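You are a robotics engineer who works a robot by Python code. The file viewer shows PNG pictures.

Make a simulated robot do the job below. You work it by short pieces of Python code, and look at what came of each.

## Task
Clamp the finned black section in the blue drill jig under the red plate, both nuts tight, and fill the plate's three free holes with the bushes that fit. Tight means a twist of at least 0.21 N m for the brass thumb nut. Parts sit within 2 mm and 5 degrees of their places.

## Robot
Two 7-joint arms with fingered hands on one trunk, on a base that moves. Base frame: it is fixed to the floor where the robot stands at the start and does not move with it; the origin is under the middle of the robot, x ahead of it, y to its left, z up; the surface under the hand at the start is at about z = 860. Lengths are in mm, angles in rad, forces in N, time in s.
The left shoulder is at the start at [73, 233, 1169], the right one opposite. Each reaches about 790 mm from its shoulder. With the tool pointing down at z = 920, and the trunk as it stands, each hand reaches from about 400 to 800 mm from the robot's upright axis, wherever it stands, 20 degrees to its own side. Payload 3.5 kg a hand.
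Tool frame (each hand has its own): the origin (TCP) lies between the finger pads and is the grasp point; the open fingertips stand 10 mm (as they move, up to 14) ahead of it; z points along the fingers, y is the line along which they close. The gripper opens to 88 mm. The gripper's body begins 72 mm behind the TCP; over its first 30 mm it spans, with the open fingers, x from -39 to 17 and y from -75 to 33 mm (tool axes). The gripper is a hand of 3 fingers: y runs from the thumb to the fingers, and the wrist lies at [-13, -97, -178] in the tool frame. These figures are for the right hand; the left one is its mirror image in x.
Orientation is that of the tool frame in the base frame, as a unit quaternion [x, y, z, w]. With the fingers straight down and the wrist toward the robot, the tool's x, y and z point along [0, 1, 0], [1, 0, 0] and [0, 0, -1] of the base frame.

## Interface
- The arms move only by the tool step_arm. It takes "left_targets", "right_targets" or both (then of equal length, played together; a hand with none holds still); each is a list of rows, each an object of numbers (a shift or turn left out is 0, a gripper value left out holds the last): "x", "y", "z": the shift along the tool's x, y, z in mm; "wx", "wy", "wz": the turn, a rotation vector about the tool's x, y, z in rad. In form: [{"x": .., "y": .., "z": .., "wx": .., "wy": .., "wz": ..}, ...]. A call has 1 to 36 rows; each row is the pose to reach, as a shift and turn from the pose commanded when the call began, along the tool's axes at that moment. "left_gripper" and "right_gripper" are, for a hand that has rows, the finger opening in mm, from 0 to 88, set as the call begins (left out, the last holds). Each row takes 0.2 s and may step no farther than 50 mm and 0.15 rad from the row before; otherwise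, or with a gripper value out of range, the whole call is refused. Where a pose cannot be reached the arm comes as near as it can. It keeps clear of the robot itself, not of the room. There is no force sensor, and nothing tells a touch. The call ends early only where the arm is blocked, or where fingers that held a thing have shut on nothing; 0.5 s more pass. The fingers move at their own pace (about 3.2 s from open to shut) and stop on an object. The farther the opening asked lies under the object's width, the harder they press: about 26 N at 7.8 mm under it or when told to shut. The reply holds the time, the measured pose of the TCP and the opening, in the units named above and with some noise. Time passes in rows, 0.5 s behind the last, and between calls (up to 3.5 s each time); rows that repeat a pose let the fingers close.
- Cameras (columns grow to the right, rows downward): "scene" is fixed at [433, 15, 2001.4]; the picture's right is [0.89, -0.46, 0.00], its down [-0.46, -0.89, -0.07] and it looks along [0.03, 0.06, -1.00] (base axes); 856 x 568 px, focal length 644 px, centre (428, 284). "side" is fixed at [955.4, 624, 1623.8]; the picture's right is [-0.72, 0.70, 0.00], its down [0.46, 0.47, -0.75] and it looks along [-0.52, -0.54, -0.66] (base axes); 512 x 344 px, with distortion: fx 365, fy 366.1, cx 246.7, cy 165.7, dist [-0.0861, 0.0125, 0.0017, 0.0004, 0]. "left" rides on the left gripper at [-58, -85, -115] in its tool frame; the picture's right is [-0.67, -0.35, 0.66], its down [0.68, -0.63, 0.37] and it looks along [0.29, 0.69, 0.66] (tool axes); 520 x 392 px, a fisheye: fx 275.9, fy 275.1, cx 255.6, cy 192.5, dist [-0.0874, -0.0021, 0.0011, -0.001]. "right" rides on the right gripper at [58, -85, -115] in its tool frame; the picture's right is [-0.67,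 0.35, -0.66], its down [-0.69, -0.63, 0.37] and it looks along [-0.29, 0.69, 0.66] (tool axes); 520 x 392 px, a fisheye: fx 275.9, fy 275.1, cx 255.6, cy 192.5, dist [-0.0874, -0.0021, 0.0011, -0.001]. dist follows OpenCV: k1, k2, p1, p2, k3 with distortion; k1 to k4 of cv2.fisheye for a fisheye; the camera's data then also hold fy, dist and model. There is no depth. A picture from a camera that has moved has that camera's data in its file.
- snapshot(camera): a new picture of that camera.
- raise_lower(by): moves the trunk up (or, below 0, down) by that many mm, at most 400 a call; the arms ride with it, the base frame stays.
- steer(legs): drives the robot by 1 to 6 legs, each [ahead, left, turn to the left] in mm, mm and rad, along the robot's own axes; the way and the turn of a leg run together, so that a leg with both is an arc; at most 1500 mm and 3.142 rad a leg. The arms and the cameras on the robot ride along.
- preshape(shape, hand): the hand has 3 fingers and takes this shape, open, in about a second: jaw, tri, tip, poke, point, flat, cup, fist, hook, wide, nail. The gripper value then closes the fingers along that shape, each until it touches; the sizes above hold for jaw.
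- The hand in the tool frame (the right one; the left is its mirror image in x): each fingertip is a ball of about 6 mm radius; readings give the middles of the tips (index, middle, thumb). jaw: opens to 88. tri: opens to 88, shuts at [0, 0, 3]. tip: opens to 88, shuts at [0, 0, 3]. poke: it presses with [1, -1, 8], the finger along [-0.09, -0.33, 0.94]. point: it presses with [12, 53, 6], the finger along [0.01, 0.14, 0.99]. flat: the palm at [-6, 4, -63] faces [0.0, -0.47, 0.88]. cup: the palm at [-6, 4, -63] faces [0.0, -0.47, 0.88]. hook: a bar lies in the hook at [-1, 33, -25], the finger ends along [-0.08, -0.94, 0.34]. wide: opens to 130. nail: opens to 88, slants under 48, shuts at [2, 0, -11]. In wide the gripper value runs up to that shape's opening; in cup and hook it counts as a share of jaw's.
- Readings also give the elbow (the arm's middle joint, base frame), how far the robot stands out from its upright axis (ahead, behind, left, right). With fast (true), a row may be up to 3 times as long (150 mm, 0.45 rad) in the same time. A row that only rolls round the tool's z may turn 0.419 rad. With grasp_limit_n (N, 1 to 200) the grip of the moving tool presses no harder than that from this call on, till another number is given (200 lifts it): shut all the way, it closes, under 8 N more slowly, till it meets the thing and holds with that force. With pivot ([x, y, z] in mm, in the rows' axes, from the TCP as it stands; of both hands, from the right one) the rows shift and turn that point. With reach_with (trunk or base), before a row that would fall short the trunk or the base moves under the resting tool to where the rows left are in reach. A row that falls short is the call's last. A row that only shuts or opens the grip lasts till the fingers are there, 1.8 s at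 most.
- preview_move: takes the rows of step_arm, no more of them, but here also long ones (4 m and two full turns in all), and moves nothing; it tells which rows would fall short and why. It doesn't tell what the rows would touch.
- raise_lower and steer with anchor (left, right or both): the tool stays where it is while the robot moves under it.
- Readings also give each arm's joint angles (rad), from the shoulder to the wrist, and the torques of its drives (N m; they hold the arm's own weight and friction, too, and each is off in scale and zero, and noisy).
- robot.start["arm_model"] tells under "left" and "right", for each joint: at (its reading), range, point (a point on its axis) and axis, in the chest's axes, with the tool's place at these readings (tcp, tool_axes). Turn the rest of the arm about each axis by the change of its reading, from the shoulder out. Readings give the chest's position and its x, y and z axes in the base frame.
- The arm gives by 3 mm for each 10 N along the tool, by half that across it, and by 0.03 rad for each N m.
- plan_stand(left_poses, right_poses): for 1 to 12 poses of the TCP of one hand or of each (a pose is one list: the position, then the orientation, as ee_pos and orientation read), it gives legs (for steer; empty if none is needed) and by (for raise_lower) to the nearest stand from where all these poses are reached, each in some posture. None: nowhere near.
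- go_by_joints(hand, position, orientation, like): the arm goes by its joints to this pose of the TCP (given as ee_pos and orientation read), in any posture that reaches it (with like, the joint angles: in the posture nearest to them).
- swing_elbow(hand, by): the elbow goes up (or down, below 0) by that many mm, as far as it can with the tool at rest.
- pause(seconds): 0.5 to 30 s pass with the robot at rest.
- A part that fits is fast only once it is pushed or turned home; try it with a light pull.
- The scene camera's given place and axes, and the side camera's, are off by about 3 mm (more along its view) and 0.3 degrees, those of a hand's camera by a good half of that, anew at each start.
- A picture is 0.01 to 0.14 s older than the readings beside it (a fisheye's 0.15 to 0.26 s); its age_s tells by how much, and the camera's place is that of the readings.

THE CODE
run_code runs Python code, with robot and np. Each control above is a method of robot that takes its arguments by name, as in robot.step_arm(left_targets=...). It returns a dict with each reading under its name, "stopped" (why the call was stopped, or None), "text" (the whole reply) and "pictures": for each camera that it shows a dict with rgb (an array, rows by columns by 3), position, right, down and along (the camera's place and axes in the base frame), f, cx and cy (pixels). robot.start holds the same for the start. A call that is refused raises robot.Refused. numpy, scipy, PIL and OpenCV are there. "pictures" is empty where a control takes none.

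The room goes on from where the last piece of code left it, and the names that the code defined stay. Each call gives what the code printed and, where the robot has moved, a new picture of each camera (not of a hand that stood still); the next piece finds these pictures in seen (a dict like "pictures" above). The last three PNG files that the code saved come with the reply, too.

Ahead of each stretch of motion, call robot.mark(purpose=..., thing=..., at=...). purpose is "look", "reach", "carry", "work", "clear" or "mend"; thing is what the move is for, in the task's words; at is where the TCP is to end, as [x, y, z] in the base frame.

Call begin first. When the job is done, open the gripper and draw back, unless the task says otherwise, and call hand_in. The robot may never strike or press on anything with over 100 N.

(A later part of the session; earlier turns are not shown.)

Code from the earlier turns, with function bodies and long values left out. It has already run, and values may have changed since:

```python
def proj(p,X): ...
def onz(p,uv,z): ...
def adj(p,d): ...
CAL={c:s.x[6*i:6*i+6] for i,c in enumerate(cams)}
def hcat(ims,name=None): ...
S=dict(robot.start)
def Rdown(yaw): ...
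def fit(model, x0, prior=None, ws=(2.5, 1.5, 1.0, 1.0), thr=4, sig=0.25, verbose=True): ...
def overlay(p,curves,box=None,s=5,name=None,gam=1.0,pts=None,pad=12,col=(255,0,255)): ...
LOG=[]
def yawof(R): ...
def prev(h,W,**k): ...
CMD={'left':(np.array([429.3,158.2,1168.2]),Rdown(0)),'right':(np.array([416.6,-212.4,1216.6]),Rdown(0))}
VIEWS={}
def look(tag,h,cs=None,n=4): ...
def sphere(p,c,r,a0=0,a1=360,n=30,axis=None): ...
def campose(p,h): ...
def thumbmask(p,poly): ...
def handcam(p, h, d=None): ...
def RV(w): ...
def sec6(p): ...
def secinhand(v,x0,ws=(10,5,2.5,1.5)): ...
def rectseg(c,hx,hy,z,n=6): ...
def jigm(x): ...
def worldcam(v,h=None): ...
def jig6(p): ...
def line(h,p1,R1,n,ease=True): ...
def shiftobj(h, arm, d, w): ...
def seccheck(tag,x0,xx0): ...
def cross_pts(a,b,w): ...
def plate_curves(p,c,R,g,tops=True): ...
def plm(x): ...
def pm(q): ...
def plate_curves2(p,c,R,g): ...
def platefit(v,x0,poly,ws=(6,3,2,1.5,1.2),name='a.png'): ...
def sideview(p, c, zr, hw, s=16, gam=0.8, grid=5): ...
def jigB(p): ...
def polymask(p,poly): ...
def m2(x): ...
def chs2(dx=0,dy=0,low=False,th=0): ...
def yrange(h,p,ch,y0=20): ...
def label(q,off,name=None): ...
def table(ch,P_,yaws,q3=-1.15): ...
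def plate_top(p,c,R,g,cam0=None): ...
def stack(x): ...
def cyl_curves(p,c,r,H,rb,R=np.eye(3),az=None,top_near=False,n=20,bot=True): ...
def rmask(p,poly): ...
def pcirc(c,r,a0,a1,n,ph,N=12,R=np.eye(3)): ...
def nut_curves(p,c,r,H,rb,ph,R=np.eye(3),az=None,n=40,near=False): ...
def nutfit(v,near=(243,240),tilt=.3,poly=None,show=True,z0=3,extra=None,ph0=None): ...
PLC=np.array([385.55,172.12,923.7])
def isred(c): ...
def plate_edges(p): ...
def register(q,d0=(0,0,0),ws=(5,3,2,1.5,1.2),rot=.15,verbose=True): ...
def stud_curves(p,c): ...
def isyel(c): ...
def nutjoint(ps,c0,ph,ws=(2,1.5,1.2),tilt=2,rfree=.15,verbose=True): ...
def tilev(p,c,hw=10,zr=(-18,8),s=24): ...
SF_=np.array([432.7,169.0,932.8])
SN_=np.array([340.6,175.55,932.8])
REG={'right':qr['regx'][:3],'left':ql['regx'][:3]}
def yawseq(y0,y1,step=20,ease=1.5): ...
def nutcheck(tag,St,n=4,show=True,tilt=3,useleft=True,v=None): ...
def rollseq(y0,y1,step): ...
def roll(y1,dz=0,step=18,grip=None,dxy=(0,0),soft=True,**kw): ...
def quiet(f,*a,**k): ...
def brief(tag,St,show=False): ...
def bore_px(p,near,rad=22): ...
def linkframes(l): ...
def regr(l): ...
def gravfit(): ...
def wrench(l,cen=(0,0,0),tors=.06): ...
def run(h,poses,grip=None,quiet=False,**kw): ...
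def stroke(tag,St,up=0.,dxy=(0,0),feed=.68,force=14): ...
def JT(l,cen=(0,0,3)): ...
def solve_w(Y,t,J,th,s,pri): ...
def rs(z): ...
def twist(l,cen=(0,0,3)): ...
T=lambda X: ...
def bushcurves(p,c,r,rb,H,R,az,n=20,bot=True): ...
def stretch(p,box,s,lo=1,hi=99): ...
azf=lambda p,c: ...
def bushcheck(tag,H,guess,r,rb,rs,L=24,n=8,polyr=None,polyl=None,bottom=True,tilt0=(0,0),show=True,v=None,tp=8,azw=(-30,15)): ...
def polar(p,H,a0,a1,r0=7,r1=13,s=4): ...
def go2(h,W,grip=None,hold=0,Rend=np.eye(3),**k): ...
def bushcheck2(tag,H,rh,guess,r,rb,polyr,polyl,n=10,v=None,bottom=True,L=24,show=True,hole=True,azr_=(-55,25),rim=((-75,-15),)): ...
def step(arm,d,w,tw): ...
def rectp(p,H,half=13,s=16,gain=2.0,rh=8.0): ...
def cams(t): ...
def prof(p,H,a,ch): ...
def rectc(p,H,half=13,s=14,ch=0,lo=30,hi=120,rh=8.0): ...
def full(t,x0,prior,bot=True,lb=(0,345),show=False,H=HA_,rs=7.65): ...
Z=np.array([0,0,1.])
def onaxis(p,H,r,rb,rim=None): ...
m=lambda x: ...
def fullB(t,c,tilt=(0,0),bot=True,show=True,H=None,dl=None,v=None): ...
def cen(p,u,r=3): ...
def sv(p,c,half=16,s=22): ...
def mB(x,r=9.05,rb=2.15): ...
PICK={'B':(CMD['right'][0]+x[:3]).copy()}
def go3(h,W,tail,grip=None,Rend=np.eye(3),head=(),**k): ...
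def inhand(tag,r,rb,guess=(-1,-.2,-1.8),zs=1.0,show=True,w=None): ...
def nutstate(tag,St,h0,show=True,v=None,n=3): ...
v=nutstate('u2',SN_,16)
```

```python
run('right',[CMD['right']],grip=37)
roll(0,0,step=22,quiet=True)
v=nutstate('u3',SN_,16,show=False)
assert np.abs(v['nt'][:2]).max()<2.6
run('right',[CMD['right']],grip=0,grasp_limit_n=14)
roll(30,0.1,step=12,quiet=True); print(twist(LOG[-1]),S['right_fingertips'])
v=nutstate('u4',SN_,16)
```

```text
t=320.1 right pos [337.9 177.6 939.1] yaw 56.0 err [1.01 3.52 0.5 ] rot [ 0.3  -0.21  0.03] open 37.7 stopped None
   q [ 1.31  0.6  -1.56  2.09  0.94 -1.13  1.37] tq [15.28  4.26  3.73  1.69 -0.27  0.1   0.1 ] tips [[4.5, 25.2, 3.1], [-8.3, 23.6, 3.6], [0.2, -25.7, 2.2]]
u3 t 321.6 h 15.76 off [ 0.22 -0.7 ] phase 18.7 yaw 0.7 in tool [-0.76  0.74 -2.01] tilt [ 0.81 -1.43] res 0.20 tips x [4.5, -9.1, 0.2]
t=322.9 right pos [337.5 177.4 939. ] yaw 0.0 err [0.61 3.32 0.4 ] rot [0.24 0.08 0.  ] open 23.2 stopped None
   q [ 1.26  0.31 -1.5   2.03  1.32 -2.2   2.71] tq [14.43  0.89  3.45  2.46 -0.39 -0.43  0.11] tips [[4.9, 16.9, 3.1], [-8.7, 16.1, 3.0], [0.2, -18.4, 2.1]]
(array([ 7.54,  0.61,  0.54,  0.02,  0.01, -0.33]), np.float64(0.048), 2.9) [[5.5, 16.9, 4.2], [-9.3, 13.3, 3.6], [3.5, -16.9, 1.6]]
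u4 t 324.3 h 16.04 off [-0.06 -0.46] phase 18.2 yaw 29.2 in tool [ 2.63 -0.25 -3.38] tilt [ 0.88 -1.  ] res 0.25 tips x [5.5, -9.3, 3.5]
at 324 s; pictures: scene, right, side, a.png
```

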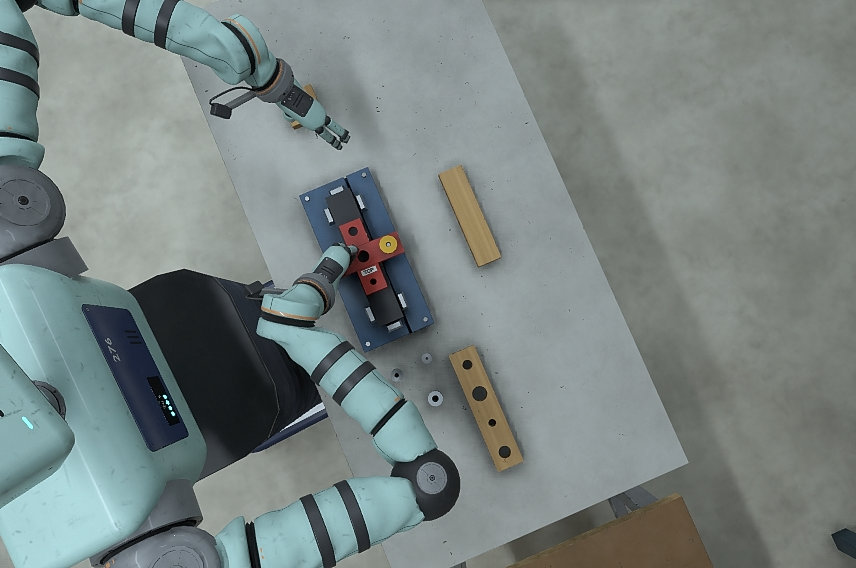

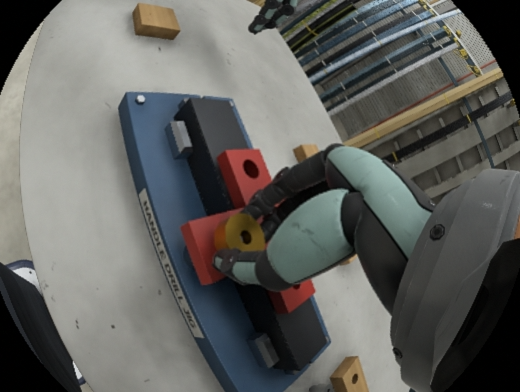

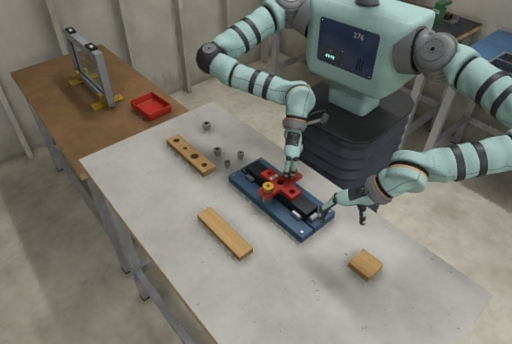

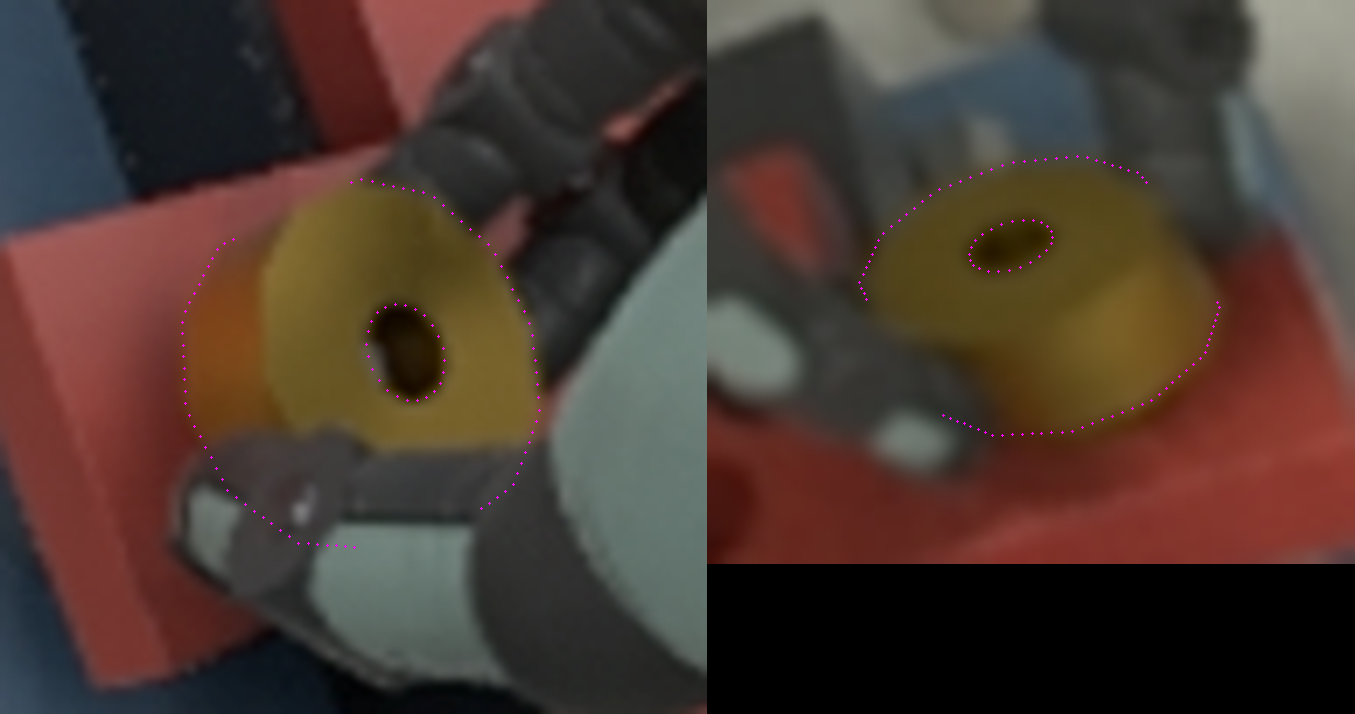

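```python
roll(42,0.05,step=6,quiet=True); print(twist(LOG[-1],(2.6,0,3)),S['right_fingertips'])
v=nutstate('u5',SN_,16)
```

```text
(array([ 1.95, -0.69,  0.51, -0.  ,  0.01, -0.07]), np.float64(0.048), 1.6) [[4.9, 15.7, 3.0], [-8.8, 14.1, 3.4], [-2.0, -17.7, 2.0]]
u5 t 325.6 h 15.92 off [ 0.21 -0.42] phase 17.9 yaw 42.1 in tool [ 0.16  0.06 -3.33] tilt [ 1.22 -0.4 ] res 0.24 tips x [4.9, -8.8, -2.0]
at 326 s; pictures: scene, right, side, a.png
```

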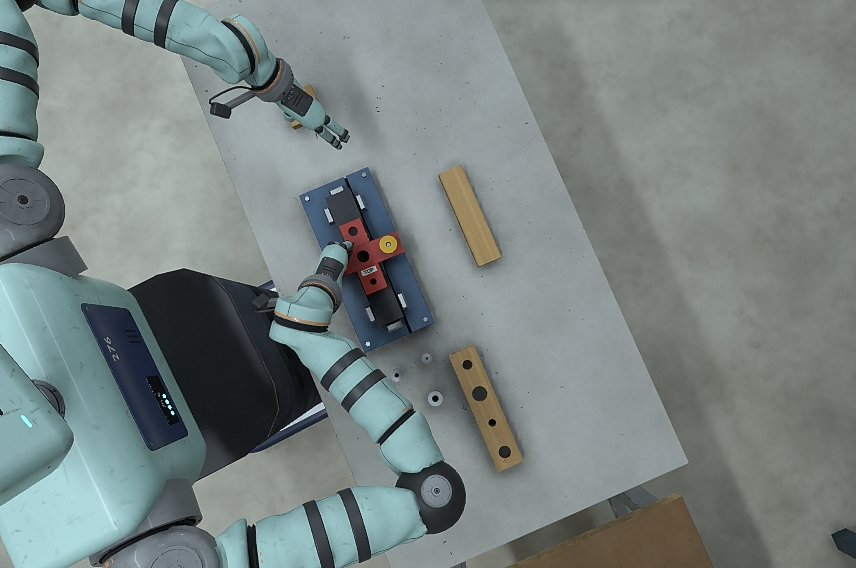

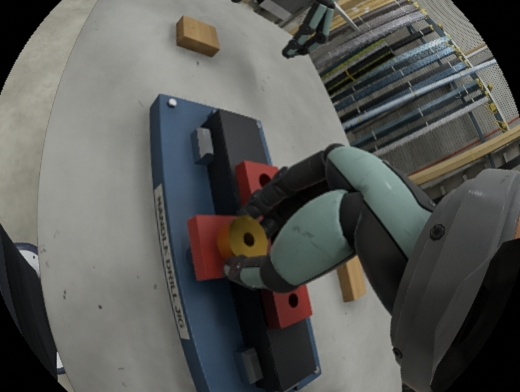

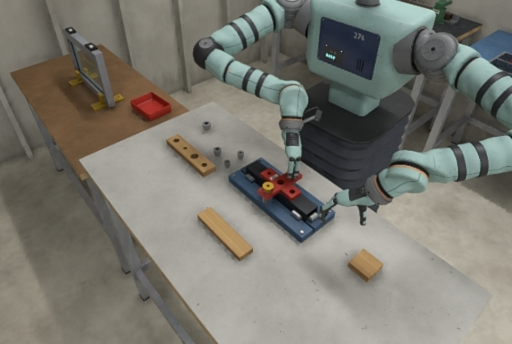

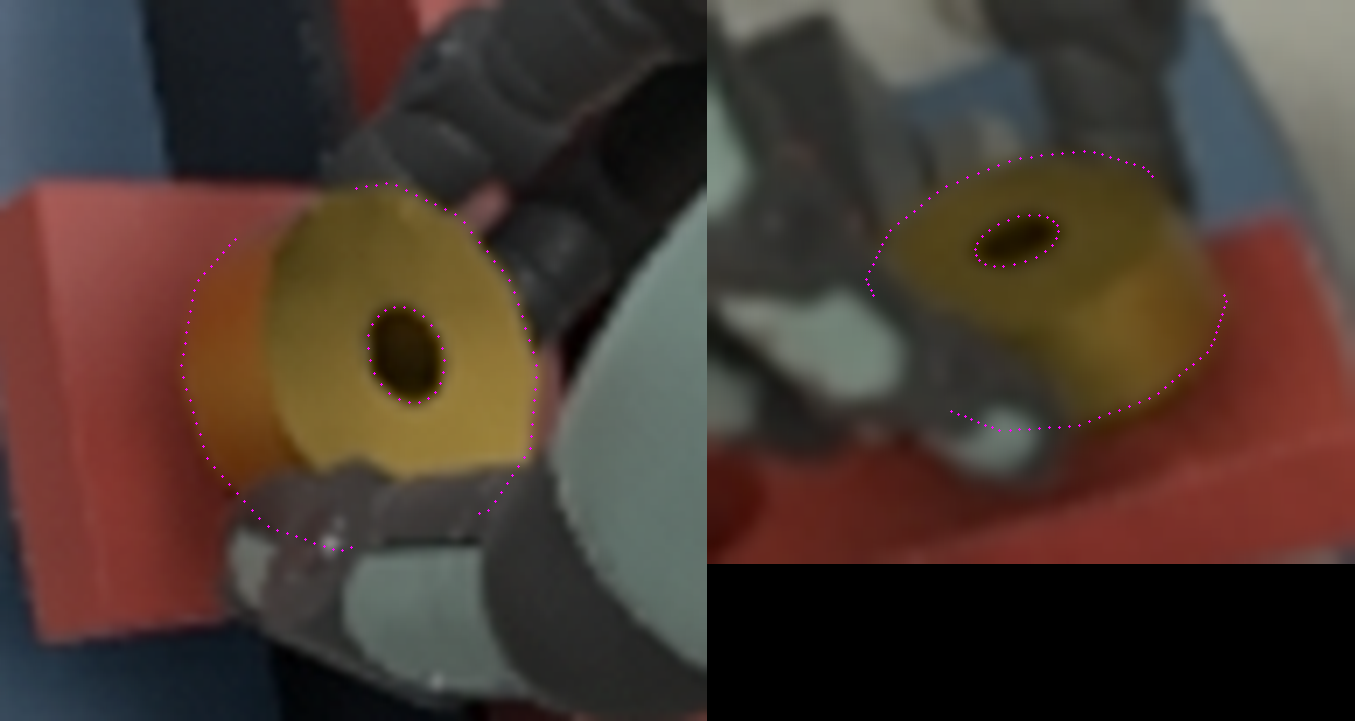

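```python
roll(195,.53,step=22,quiet=True,soft=False); print(twist(LOG[-1])[0],S['right_fingertips'])
def unstroke(tag,St,h0,ya=0,yb=195,feed=.68,force=14,dxy=(0,0),up=0):
    run('right',[CMD['right']],grip=37,quiet=True)
    roll(ya,up,step=22,quiet=True,dxy=dxy)
    v=nutstate(tag,St,h0,True)
    assert np.abs(v['nt'][:2]).max()<2.8 and -6<v['nt'][2]<-1
    run('right',[CMD['right']],grip=0,quiet=True,grasp_limit_n=force)
    roll(yb,feed,step=22,quiet=True,soft=False)
    print('   end: tips',S['right_fingertips'],twist(LOG[-1])[0],'q',S['right_joint angles'][4:])
    return v
h=15.9
for i in range(3): v=unstroke('un%d'%i,SN_,h+.68); h=v['hax']
```

```text
[0.95 0.05 1.86 0.01 0.01 0.02] [[4.8, 15.9, 3.4], [-8.8, 13.6, 3.0], [-0.4, -17.4, 2.1]]
un0 t 331.9 h 16.28 off [ 0.1  -0.62] phase 18.1 yaw 0.9 in tool [-0.28  0.37 -2.56] tilt [ 0.67 -1.69] res 0.19 tips x [4.5, -8.1, -0.1]
   end: tips [[5.3, 16.3, 3.9], [-9.3, 15.2, 3.1], [-0.2, -18.6, 1.5]] [-3.93 -0.41  0.09 -0.01 -0.01  0.02] q [2.707, -1.955, -1.491]
un1 t 339.9 h 17.07 off [ 0.08 -0.48] phase 2.7 yaw 2.9 in tool [-0.67  0.44 -2.6 ] tilt [ 0.34 -1.65] res 0.20 tips x [4.9, -9.0, -0.2]
   end: tips [[5.4, 16.9, 3.1], [-9.5, 17.5, 4.9], [2.4, -16.1, 2.1]] [-5.65  1.49 -3.85  0.    0.01 -0.06] q [2.705, -1.95, -1.499]
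un2 t 348.4 h 17.60 off [ 0.21 -0.54] phase 4.3 yaw 2.0 in tool [-0.77 -0.24 -2.38] tilt [ 0.31 -1.72] res 0.19 tips x [5.6, -9.7, -0.6]
   end: tips [[5.7, 16.7, 3.4], [-8.6, 17.2, 3.2], [2.1, -15.8, 2.2]] [-7.71  0.59 -0.3  -0.01 -0.02  0.01] q [2.716, -1.92, -1.522]
at 353 s; pictures: scene, right, side, a.png
```

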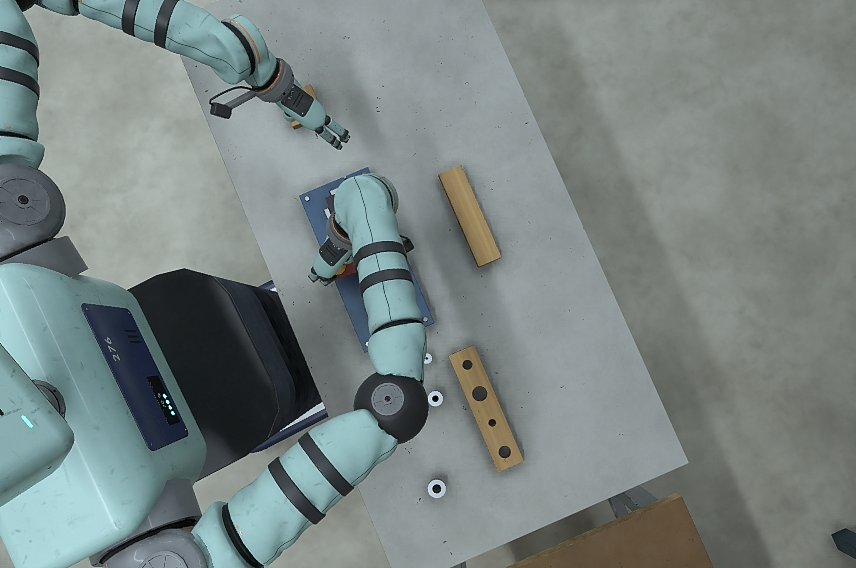

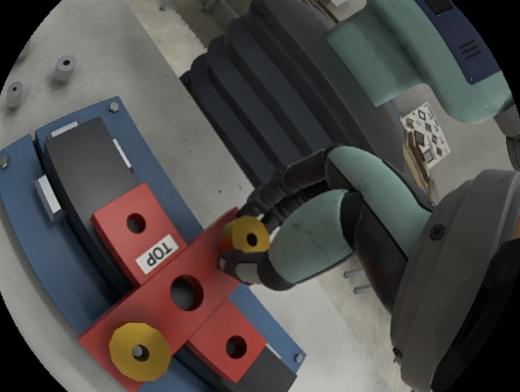

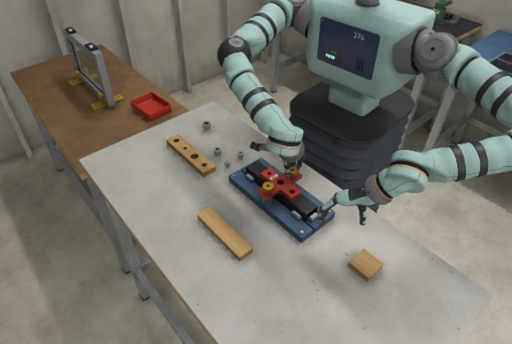

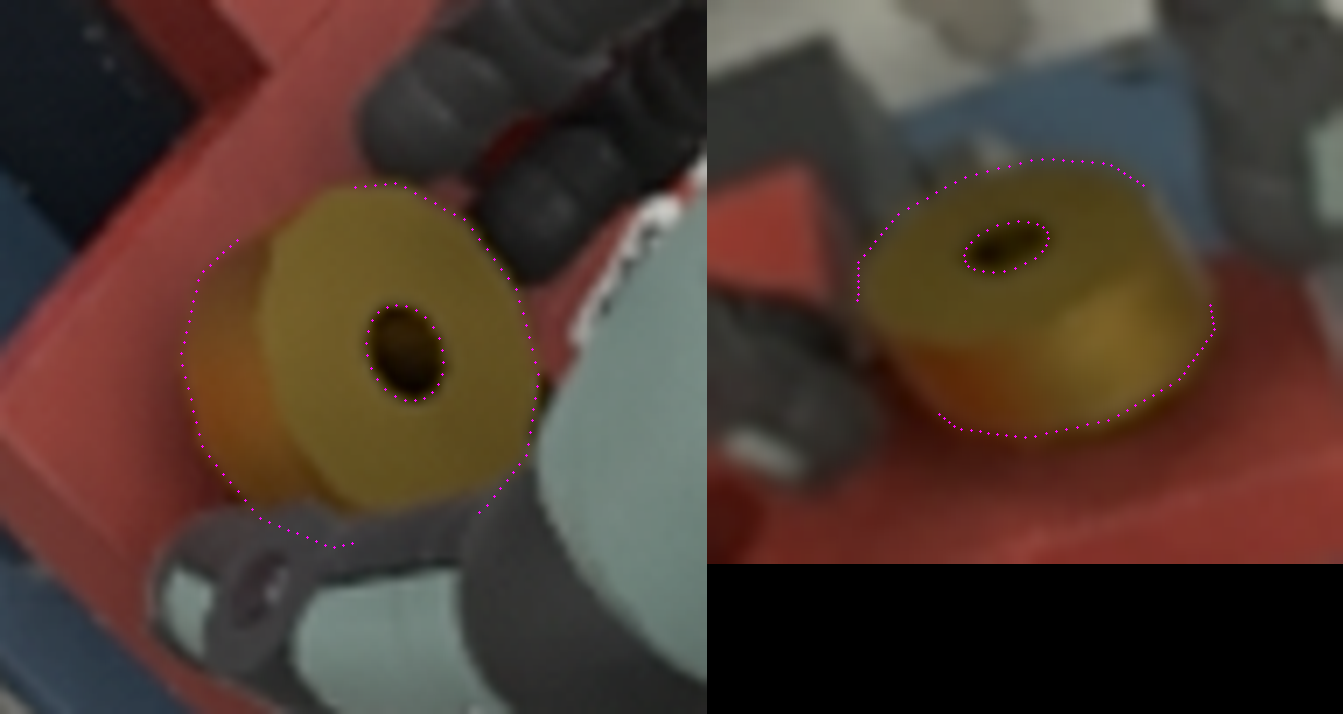

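```python
for i in range(3,6): v=unstroke('un%d'%i,SN_,h+.68,up=-.35 if i<5 else 0); h=v['hax']
p0=CMD['right'][0]; ND=np.array([505.,40.,872.])
for y in (185,170,150): prev('right',[(p0+[0,0,30],195),(ND+[-20,10,95],y),(ND,y)])
sc=adj(look('sc','right',['scene'],1)['scene'],CAL['scene'])
print([onz(sc,np.array(u),878) for u in ((479,267),(501,258),(437,323),(472,345))])
```

```text
un3 t 356.9 h 18.18 off [ 0.18 -0.73] phase 6.7 yaw 0.3 in tool [ 0.77  0.37 -2.92] tilt [ 0.61 -1.42] res 0.17 tips x [4.4, -8.5, 0.2]
   end: tips [[5.5, 17.4, 4.3], [-10.0, 15.2, 2.7], [0.6, -18.0, 1.7]] [-0.64 -2.48 -1.17 -0.    0.   -0.01] q [2.728, -1.929, -1.522]
un4 t 365.5 h 18.93 off [ 0.21 -0.55] phase 24.0 yaw 0.5 in tool [-0.26  0.43 -3.25] tilt [ 0.07 -1.39] res 0.21 tips x [5.0, -9.4, 0.3]
   end: tips [[3.6, 16.9, 3.0], [-10.3, 14.8, 2.4], [1.6, -17.9, 2.2]] [-2.62 -0.81 -2.65  0.    0.01 -0.  ] q [2.719, -1.951, -1.503]
un5 t 374.0 h 19.48 off [ 0.21 -0.63] phase 2.8 yaw 0.3 in tool [-0.22 -0.32 -2.85] tilt [ 0.34 -1.48] res 0.20 tips x [5.1, -9.7, -0.1]
   end: tips [[5.8, 15.8, 3.2], [-10.1, 16.0, 3.6], [0.5, -16.5, 2.8]] [-3.91  0.18 -2.99 -0.    0.   -0.04] q [2.735, -1.927, -1.522]
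10 rows: right hand would fall short: row 8, 9, 10 (row 8: the arm is stretched; short by 17.0 mm and 0.0 rad; the last pose is in reach with the trunk moved by -150.0 mm; with reach_with the robot looks for a place from which the rows are in reach)
10 rows: right hand would fall short: row 8, 9, 10 (row 8: the arm is stretched; short by 5.0 mm and 0.0 rad; the last pose is in reach with the trunk moved by -150.0 mm; with reach_with the robot looks for a place from which the rows are in reach)
11 rows: right hand would fall short: row 10, 11 (row 10: the arm is stretched; short by 4.0 mm and 0.0 rad; the last pose is in reach with the trunk moved by -100.0 mm; with reach_with the robot looks for a place from which the rows are in reach)
[array([556.49,  68.13, 878.  ]), array([598.18,  64.57, 878.  ]), array([446.03,  14.53, 878.  ]), array([482.77, -47.3 , 878.  ])]
at 378 s; pictures: scene, side, a.png
```

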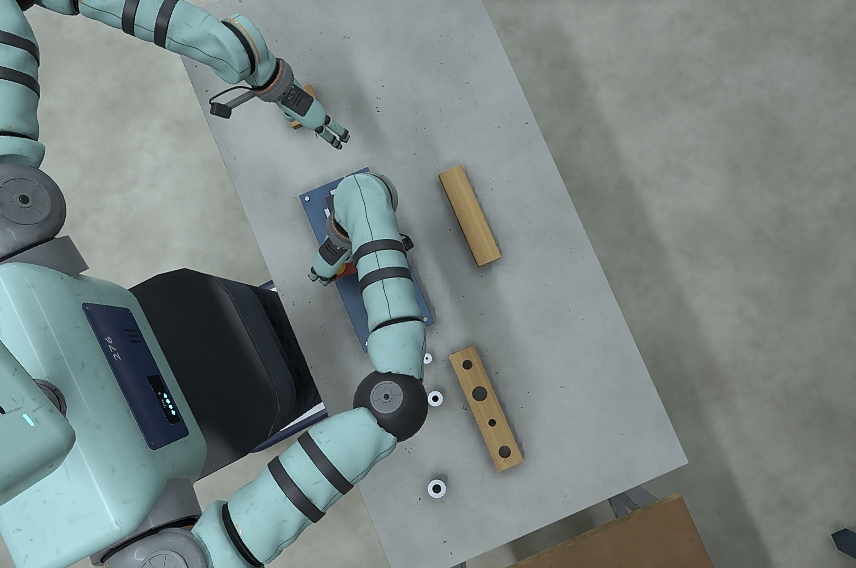

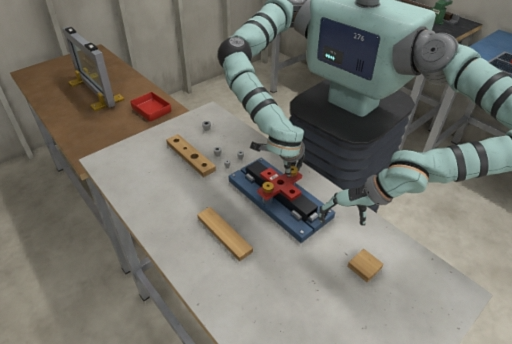

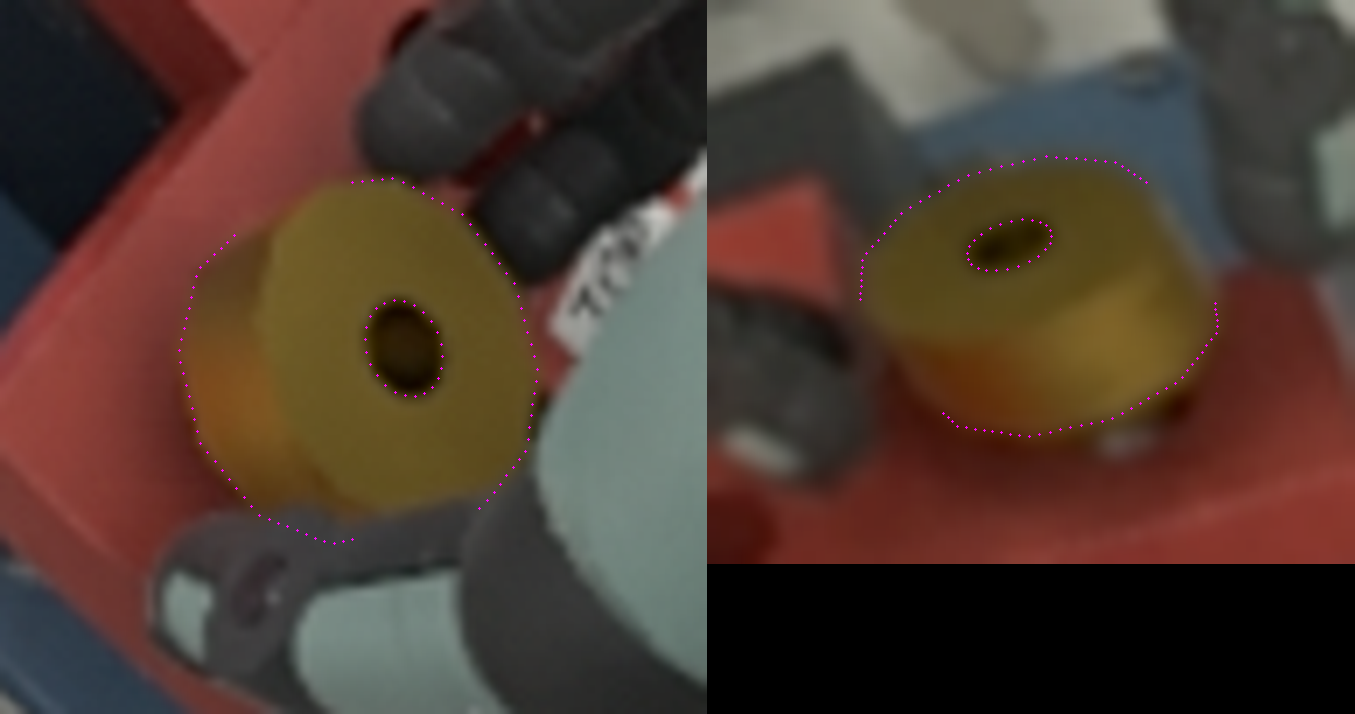

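```python
v=unstroke('un6',SN_,h+.68,feed=.9); h=v['hax']
p0,R0=CMD['right']; run('right',[(p0+1.2*Z,R0),(p0+2.2*Z,R0),(p0+2.2*Z,R0)]); print(twist(LOG[-1]))
v=nutstate('un7',SN_,22)
```

```text
un6 t 382.0 h 20.37 off [ 0.07 -0.4 ] phase 17.7 yaw 1.7 in tool [-0.25 -0.7  -3.44] tilt [ 0.07 -1.72] res 0.22 tips x [5.0, -10.4, -0.6]
   end: tips [[6.4, 16.3, 2.9], [-8.9, 16.0, 4.5], [1.1, -17.7, 1.9]] [-2.84  0.16 -0.61  0.    0.   -0.04] q [2.693, -1.984, -1.459]
t=387.2 right pos [337.8 174.8 946.6] yaw -165.3 err [0.91 0.72 0.84] rot [ 0.02 -0.16 -0.3 ] open 20.0 stopped None
   q [ 1.49  0.18 -1.51  1.23  2.7  -1.99 -1.45] tq [18.49  2.85  4.83  0.97  0.7   0.66 -0.09] tips [[5.5, 15.2, 2.6], [-8.9, 16.0, 4.5], [0.7, -18.4, 2.6]]
(array([-4.42, -1.37, -1.49, -0.  , -0.01, -0.07]), np.float64(0.04), 1.6)
un7 t 387.2 h 23.22 off [-0.98  2.38] phase 23.9 yaw -164.9 in tool [-2.39  0.08 -3.94] tilt [-6.71 -1.27] res 0.29 tips x [5.5, -8.9, 0.7]
at 387 s; pictures: scene, right, side, a.png
```

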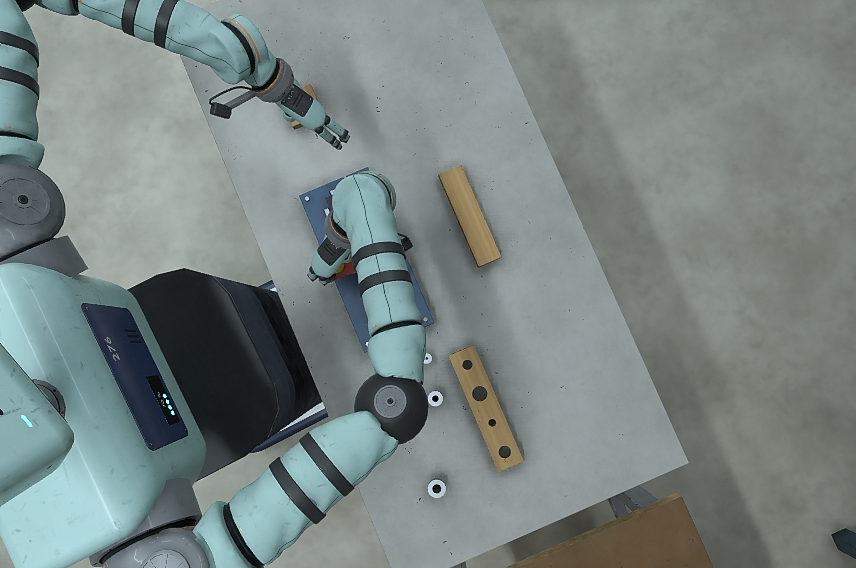

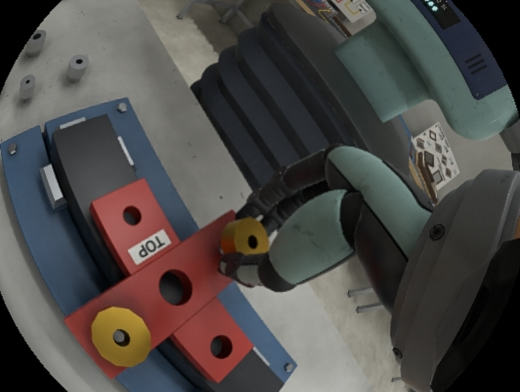

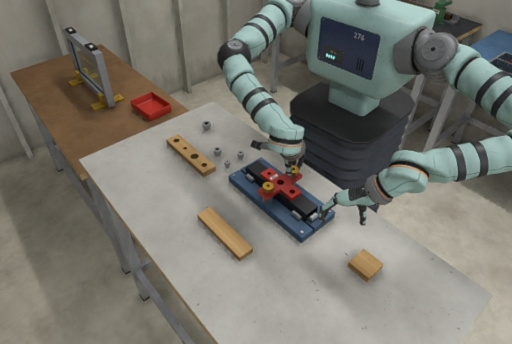

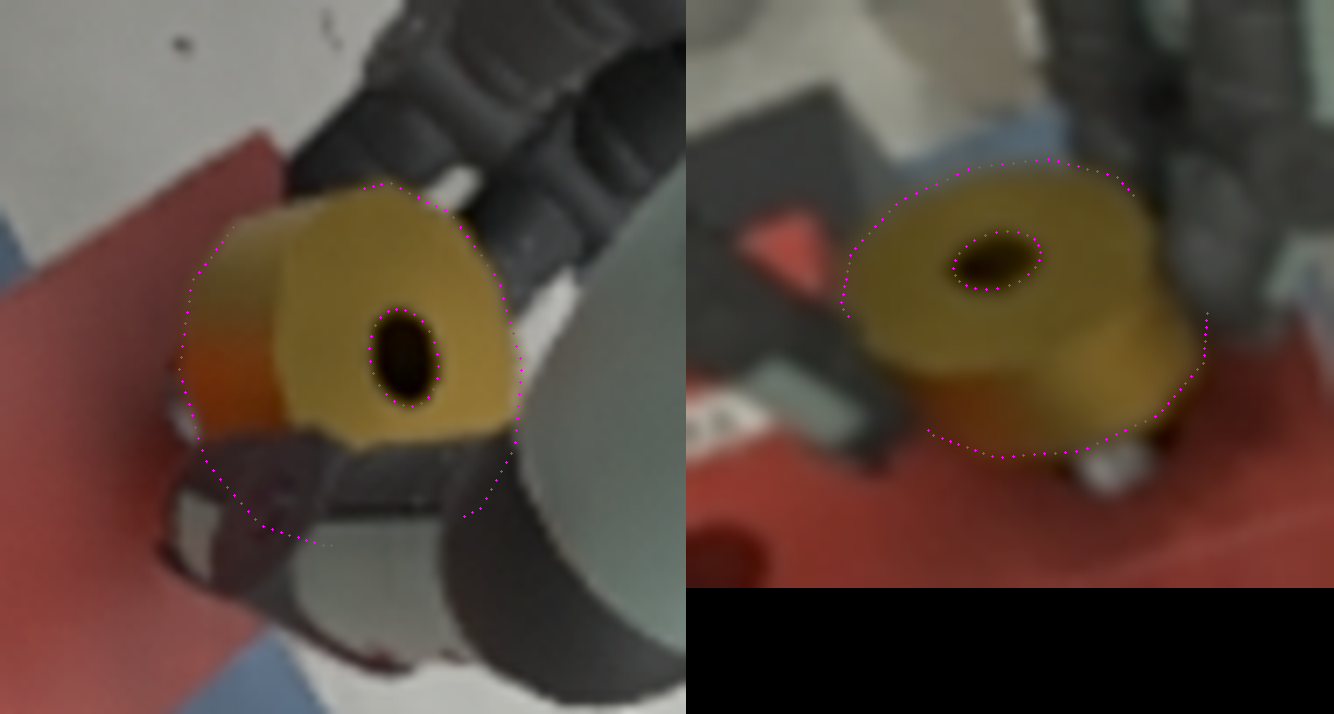

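```python
p0=CMD['right'][0]; ND=np.array([498.,60.,873.]); NDY=90
W=[(p0+[0,-2,32],195),(ND+[-25,20,100],110),(ND+[0,0,40],NDY),(ND+[0,0,9],NDY)]
prev('right',W+[(ND,NDY)])
robot.mark(purpose='mend',thing='set the near brass thumb nut on the table',at=[float(a) for a in ND])
go3('right',W,[-4*Z,-7*Z,-9*Z,-9*Z],head=[(0.4,-1.8,2),(0.4,-2,7)],wmax=8,rad=18,ease=1.5); print(twist(LOG[-1])[0])
v=look('nd1','right',['right']); x=nutfit(v,tilt=6)
```

```text
18 rows: every row is in reach
t=391.6 right pos [499.2  61.6 871. ] yaw 90.0 err [ 1.2  1.6 -2. ] rot [ 0.11 -0.    0.  ] open 20.4 stopped None
   q [ 1.17  0.65 -1.41  1.24  2.21 -0.92 -0.82] tq [19.72  6.25  3.94  1.46  0.29  0.27  0.11] tips [[5.5, 15.2, 2.6], [-10.2, 15.9, 3.0], [0.9, -17.7, 1.6]]
[-0.11 -0.16 -0.94  0.   -0.01  0.01]
nut: rel [ 2.67 -0.52  4.5 ] tool [-2.68 -0.52 -4.5 ] phase 8.5 tilt [2.3  3.62] world [501.96  59.47 878.16] res 0.30
at 392 s; pictures: scene, right, side, a.png
```

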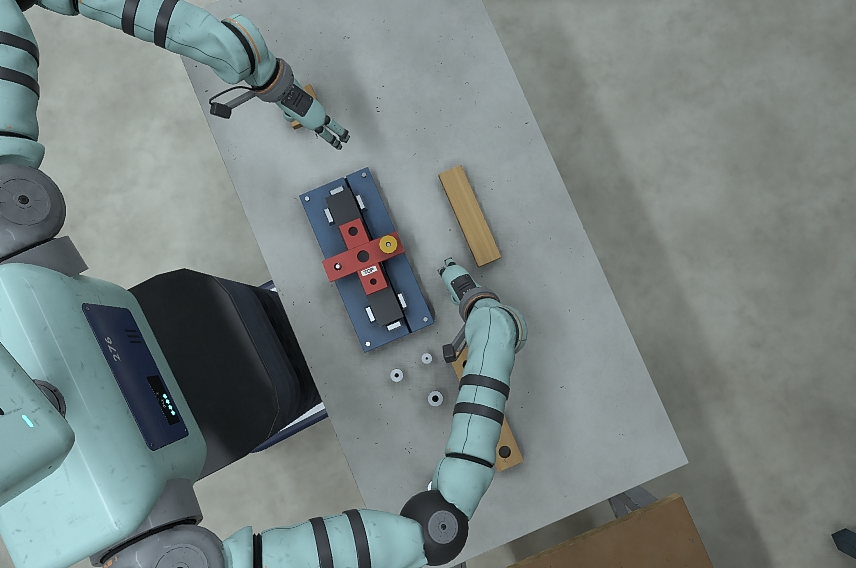

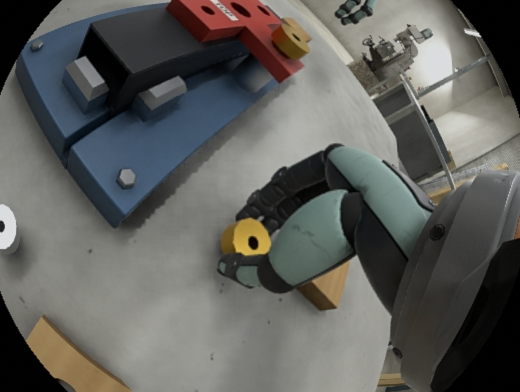

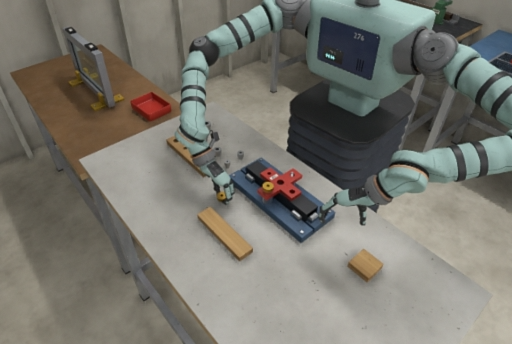

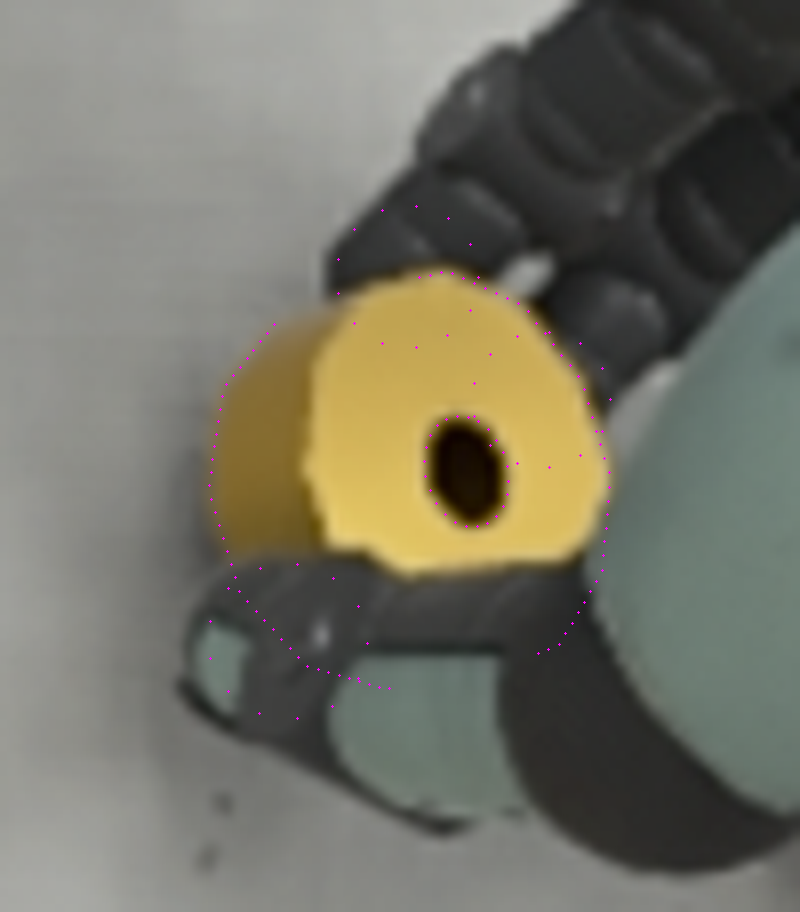

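```python
p0,R0=CMD['right']; run('right',[(p0-1.2*Z,R0)],quiet=True); print(twist(LOG[-1])[0])
run('right',[CMD['right']],grip=40)
v=look('nd2','right',['right']); x=nutfit(v,tilt=.3); PICK['N']=CMD['right'][0]+x[:3]
p0=CMD['right'][0]; tg=np.array([429.4,168.6,938.4]); NY=0
robot.mark(purpose='mend',thing='undo the far brass thumb nut',at=[float(a) for a in tg])
W=[(p0+[0,0,45],NDY),(np.r_[p0[0]-15,p0[1]+25,965],60),(np.r_[tg[0],tg[1],972],NY+3),(tg+[0,0,16],NY)]
prev('right',W+[(tg,NY)])
go3('right',W,[-7*Z,-13*Z,-16*Z,-16*Z],wmax=8)
v=nutstate('w0',SF_,15.9)
```

```text
[-0.07  1.16  2.27  0.    0.    0.05]
t=393.6 right pos [499.4  60.9 871.3] yaw 90.0 err [ 1.4  0.9 -0.5] rot [ 0.11 -0.    0.  ] open 39.8 stopped None
   q [ 1.17  0.65 -1.4   1.23  2.21 -0.92 -0.83] tq [19.22  6.06  3.56  0.84  0.29  0.17  0.07] tips [[5.2, 26.3, 3.1], [-10.6, 25.7, 3.7], [0.2, -27.4, 2.4]]
nut: rel [ 2.14 -0.93  5.28] tool [-2.15 -0.94 -5.28] phase 11.3 tilt [ 0.56 -0.  ] world [501.75  60.16 879.03] res 0.27
16 rows: every row is in reach
t=397.5 right pos [431.2 169.8 938. ] yaw -0.2 err [ 1.8  1.2 -0.4] rot [ 0.    0.   -0.16] open 39.9 stopped None
   q [ 1.56  0.38 -1.71  1.78  1.25 -1.59  2.44] tq [17.01  4.93  3.97  0.98 -0.47 -0.32  0.08] tips [[5.2, 26.3, 3.1], [-10.6, 25.7, 3.7], [0.2, -27.4, 2.4]]
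w0 t 397.5 h 15.89 off [-0.13 -0.33] phase 29.1 yaw 0.1 in tool [-0.49 -0.75 -2.31] tilt [0.88 0.03] res 0.25 tips x [5.2, -10.6, 0.2]
at 398 s; pictures: scene, right, side, a.png
```

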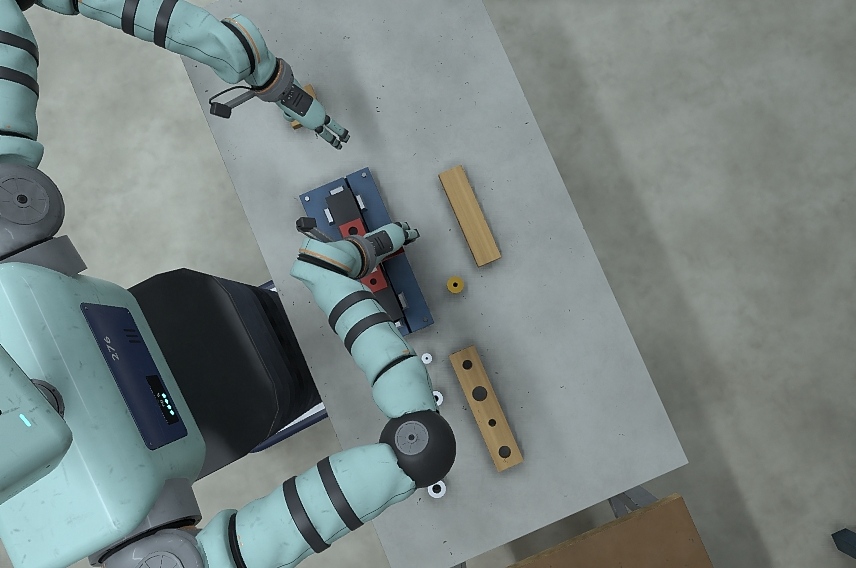

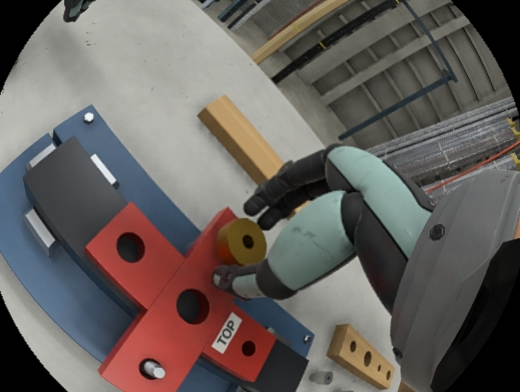

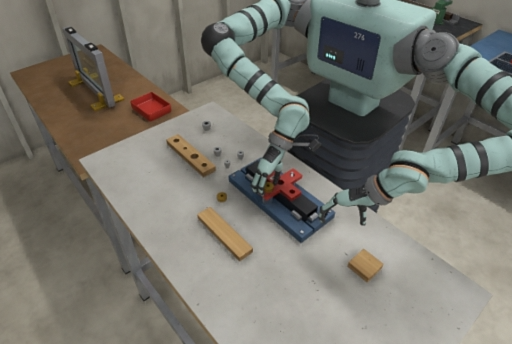

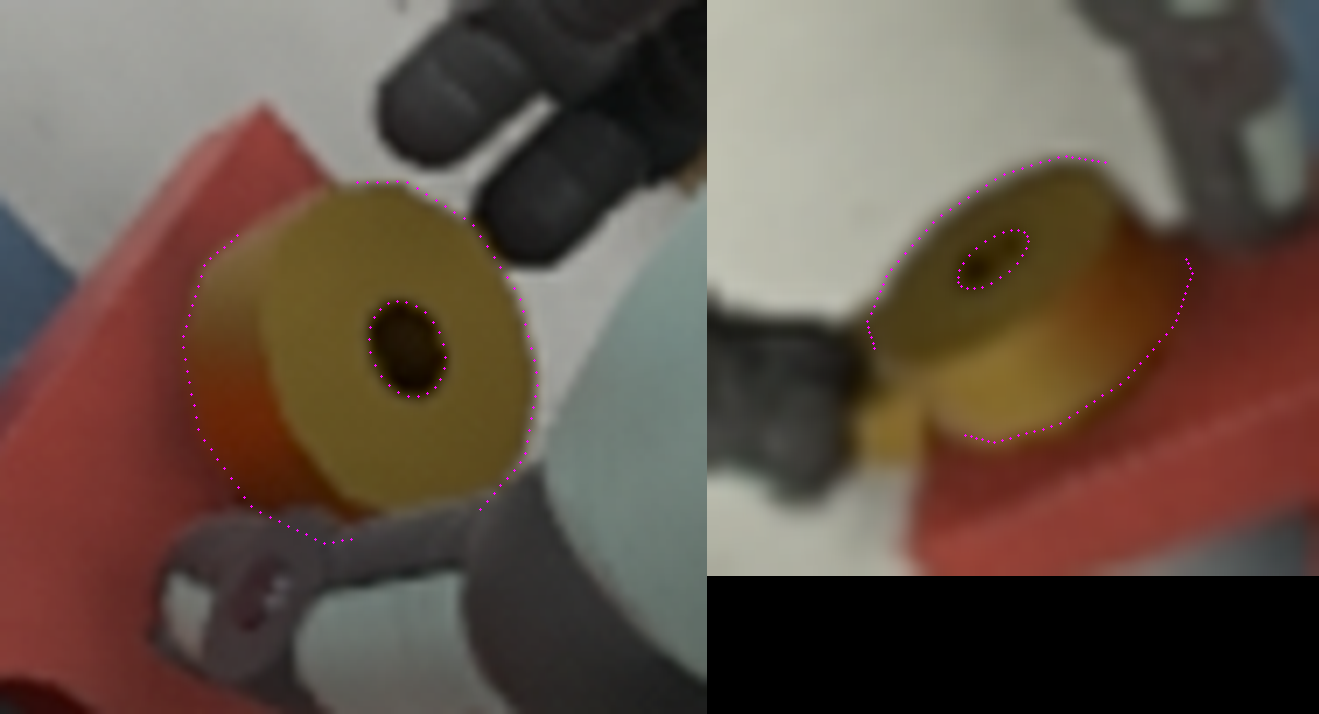

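```python
p0,R0=CMD['right']
run('right',[(p0+[-.2,0,-.4],R0)],grip=0,grasp_limit_n=15,quiet=True)
roll(38,0.05,step=8,quiet=True); print(twist(LOG[-1]),S['right_fingertips'])
v=nutstate('w1',SF_,16)
```

```text
(array([-2.71, -1.4 , -2.19, -0.  ,  0.01, -0.32]), np.float64(0.046), 2.2) [[3.8, 15.6, 3.0], [-10.2, 15.1, 1.5], [8.5, -16.4, 2.4]]
w1 t 401.1 h 15.77 off [-0.16 -0.25] phase 2.6 yaw 37.2 in tool [-0.84 -1.14 -4.58] tilt [ 1.36 -0.11] res 0.29 tips x [3.8, -10.2, 8.5]
at 401 s; pictures: scene, right, side, a.png
```

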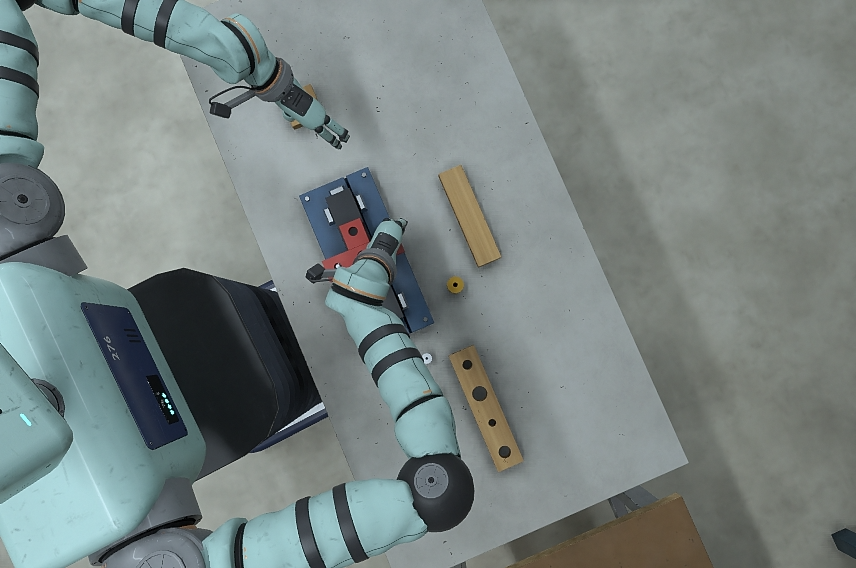

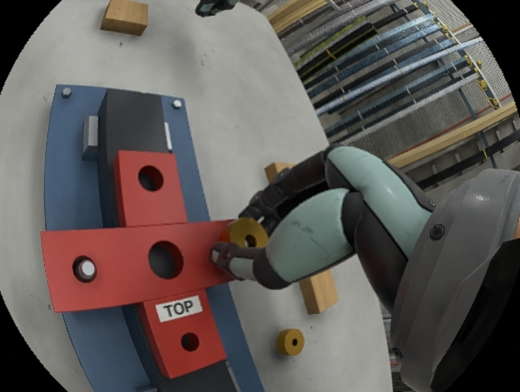

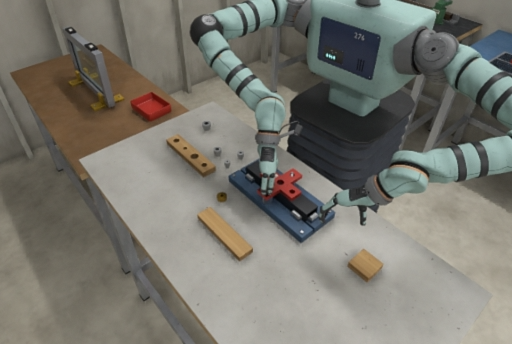

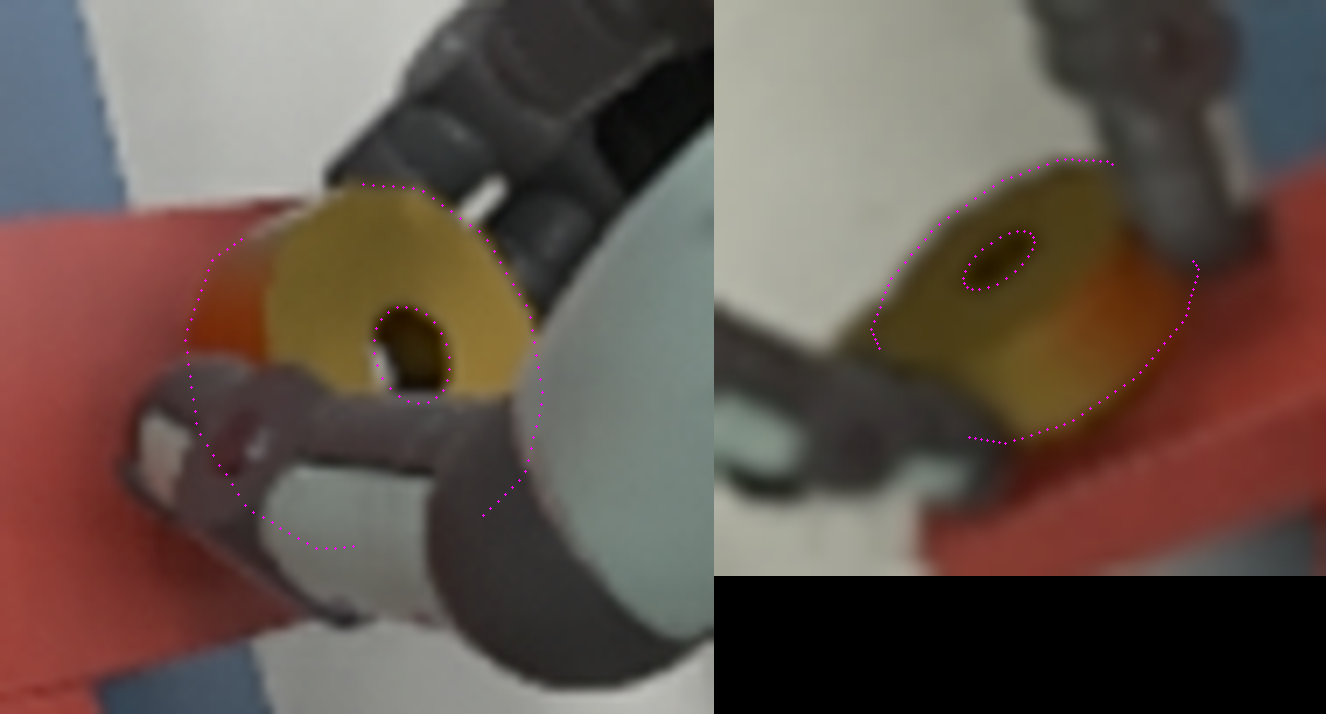

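```python
roll(48,0.03,step=5,quiet=True,dxy=(Rdown(43)[:,0]*-1.5)[:2]); print(twist(LOG[-1]),S['right_fingertips'])
v=nutstate('w2',SF_,16)
```

```text
(array([-12.58,   2.71,  -1.77,  -0.02,   0.  ,   0.02]), np.float64(0.047), 3.1) [[5.9, 13.9, 3.1], [-9.6, 16.6, 2.8], [0.2, -18.3, 2.1]]
w2 t 402.4 h 15.97 off [-0.37 -0.19] phase 4.5 yaw 48.2 in tool [-3.02 -0.78 -4.52] tilt [1.7  0.06] res 0.27 tips x [5.9, -9.6, 0.2]
at 402 s; pictures: scene, right, side, a.png
```

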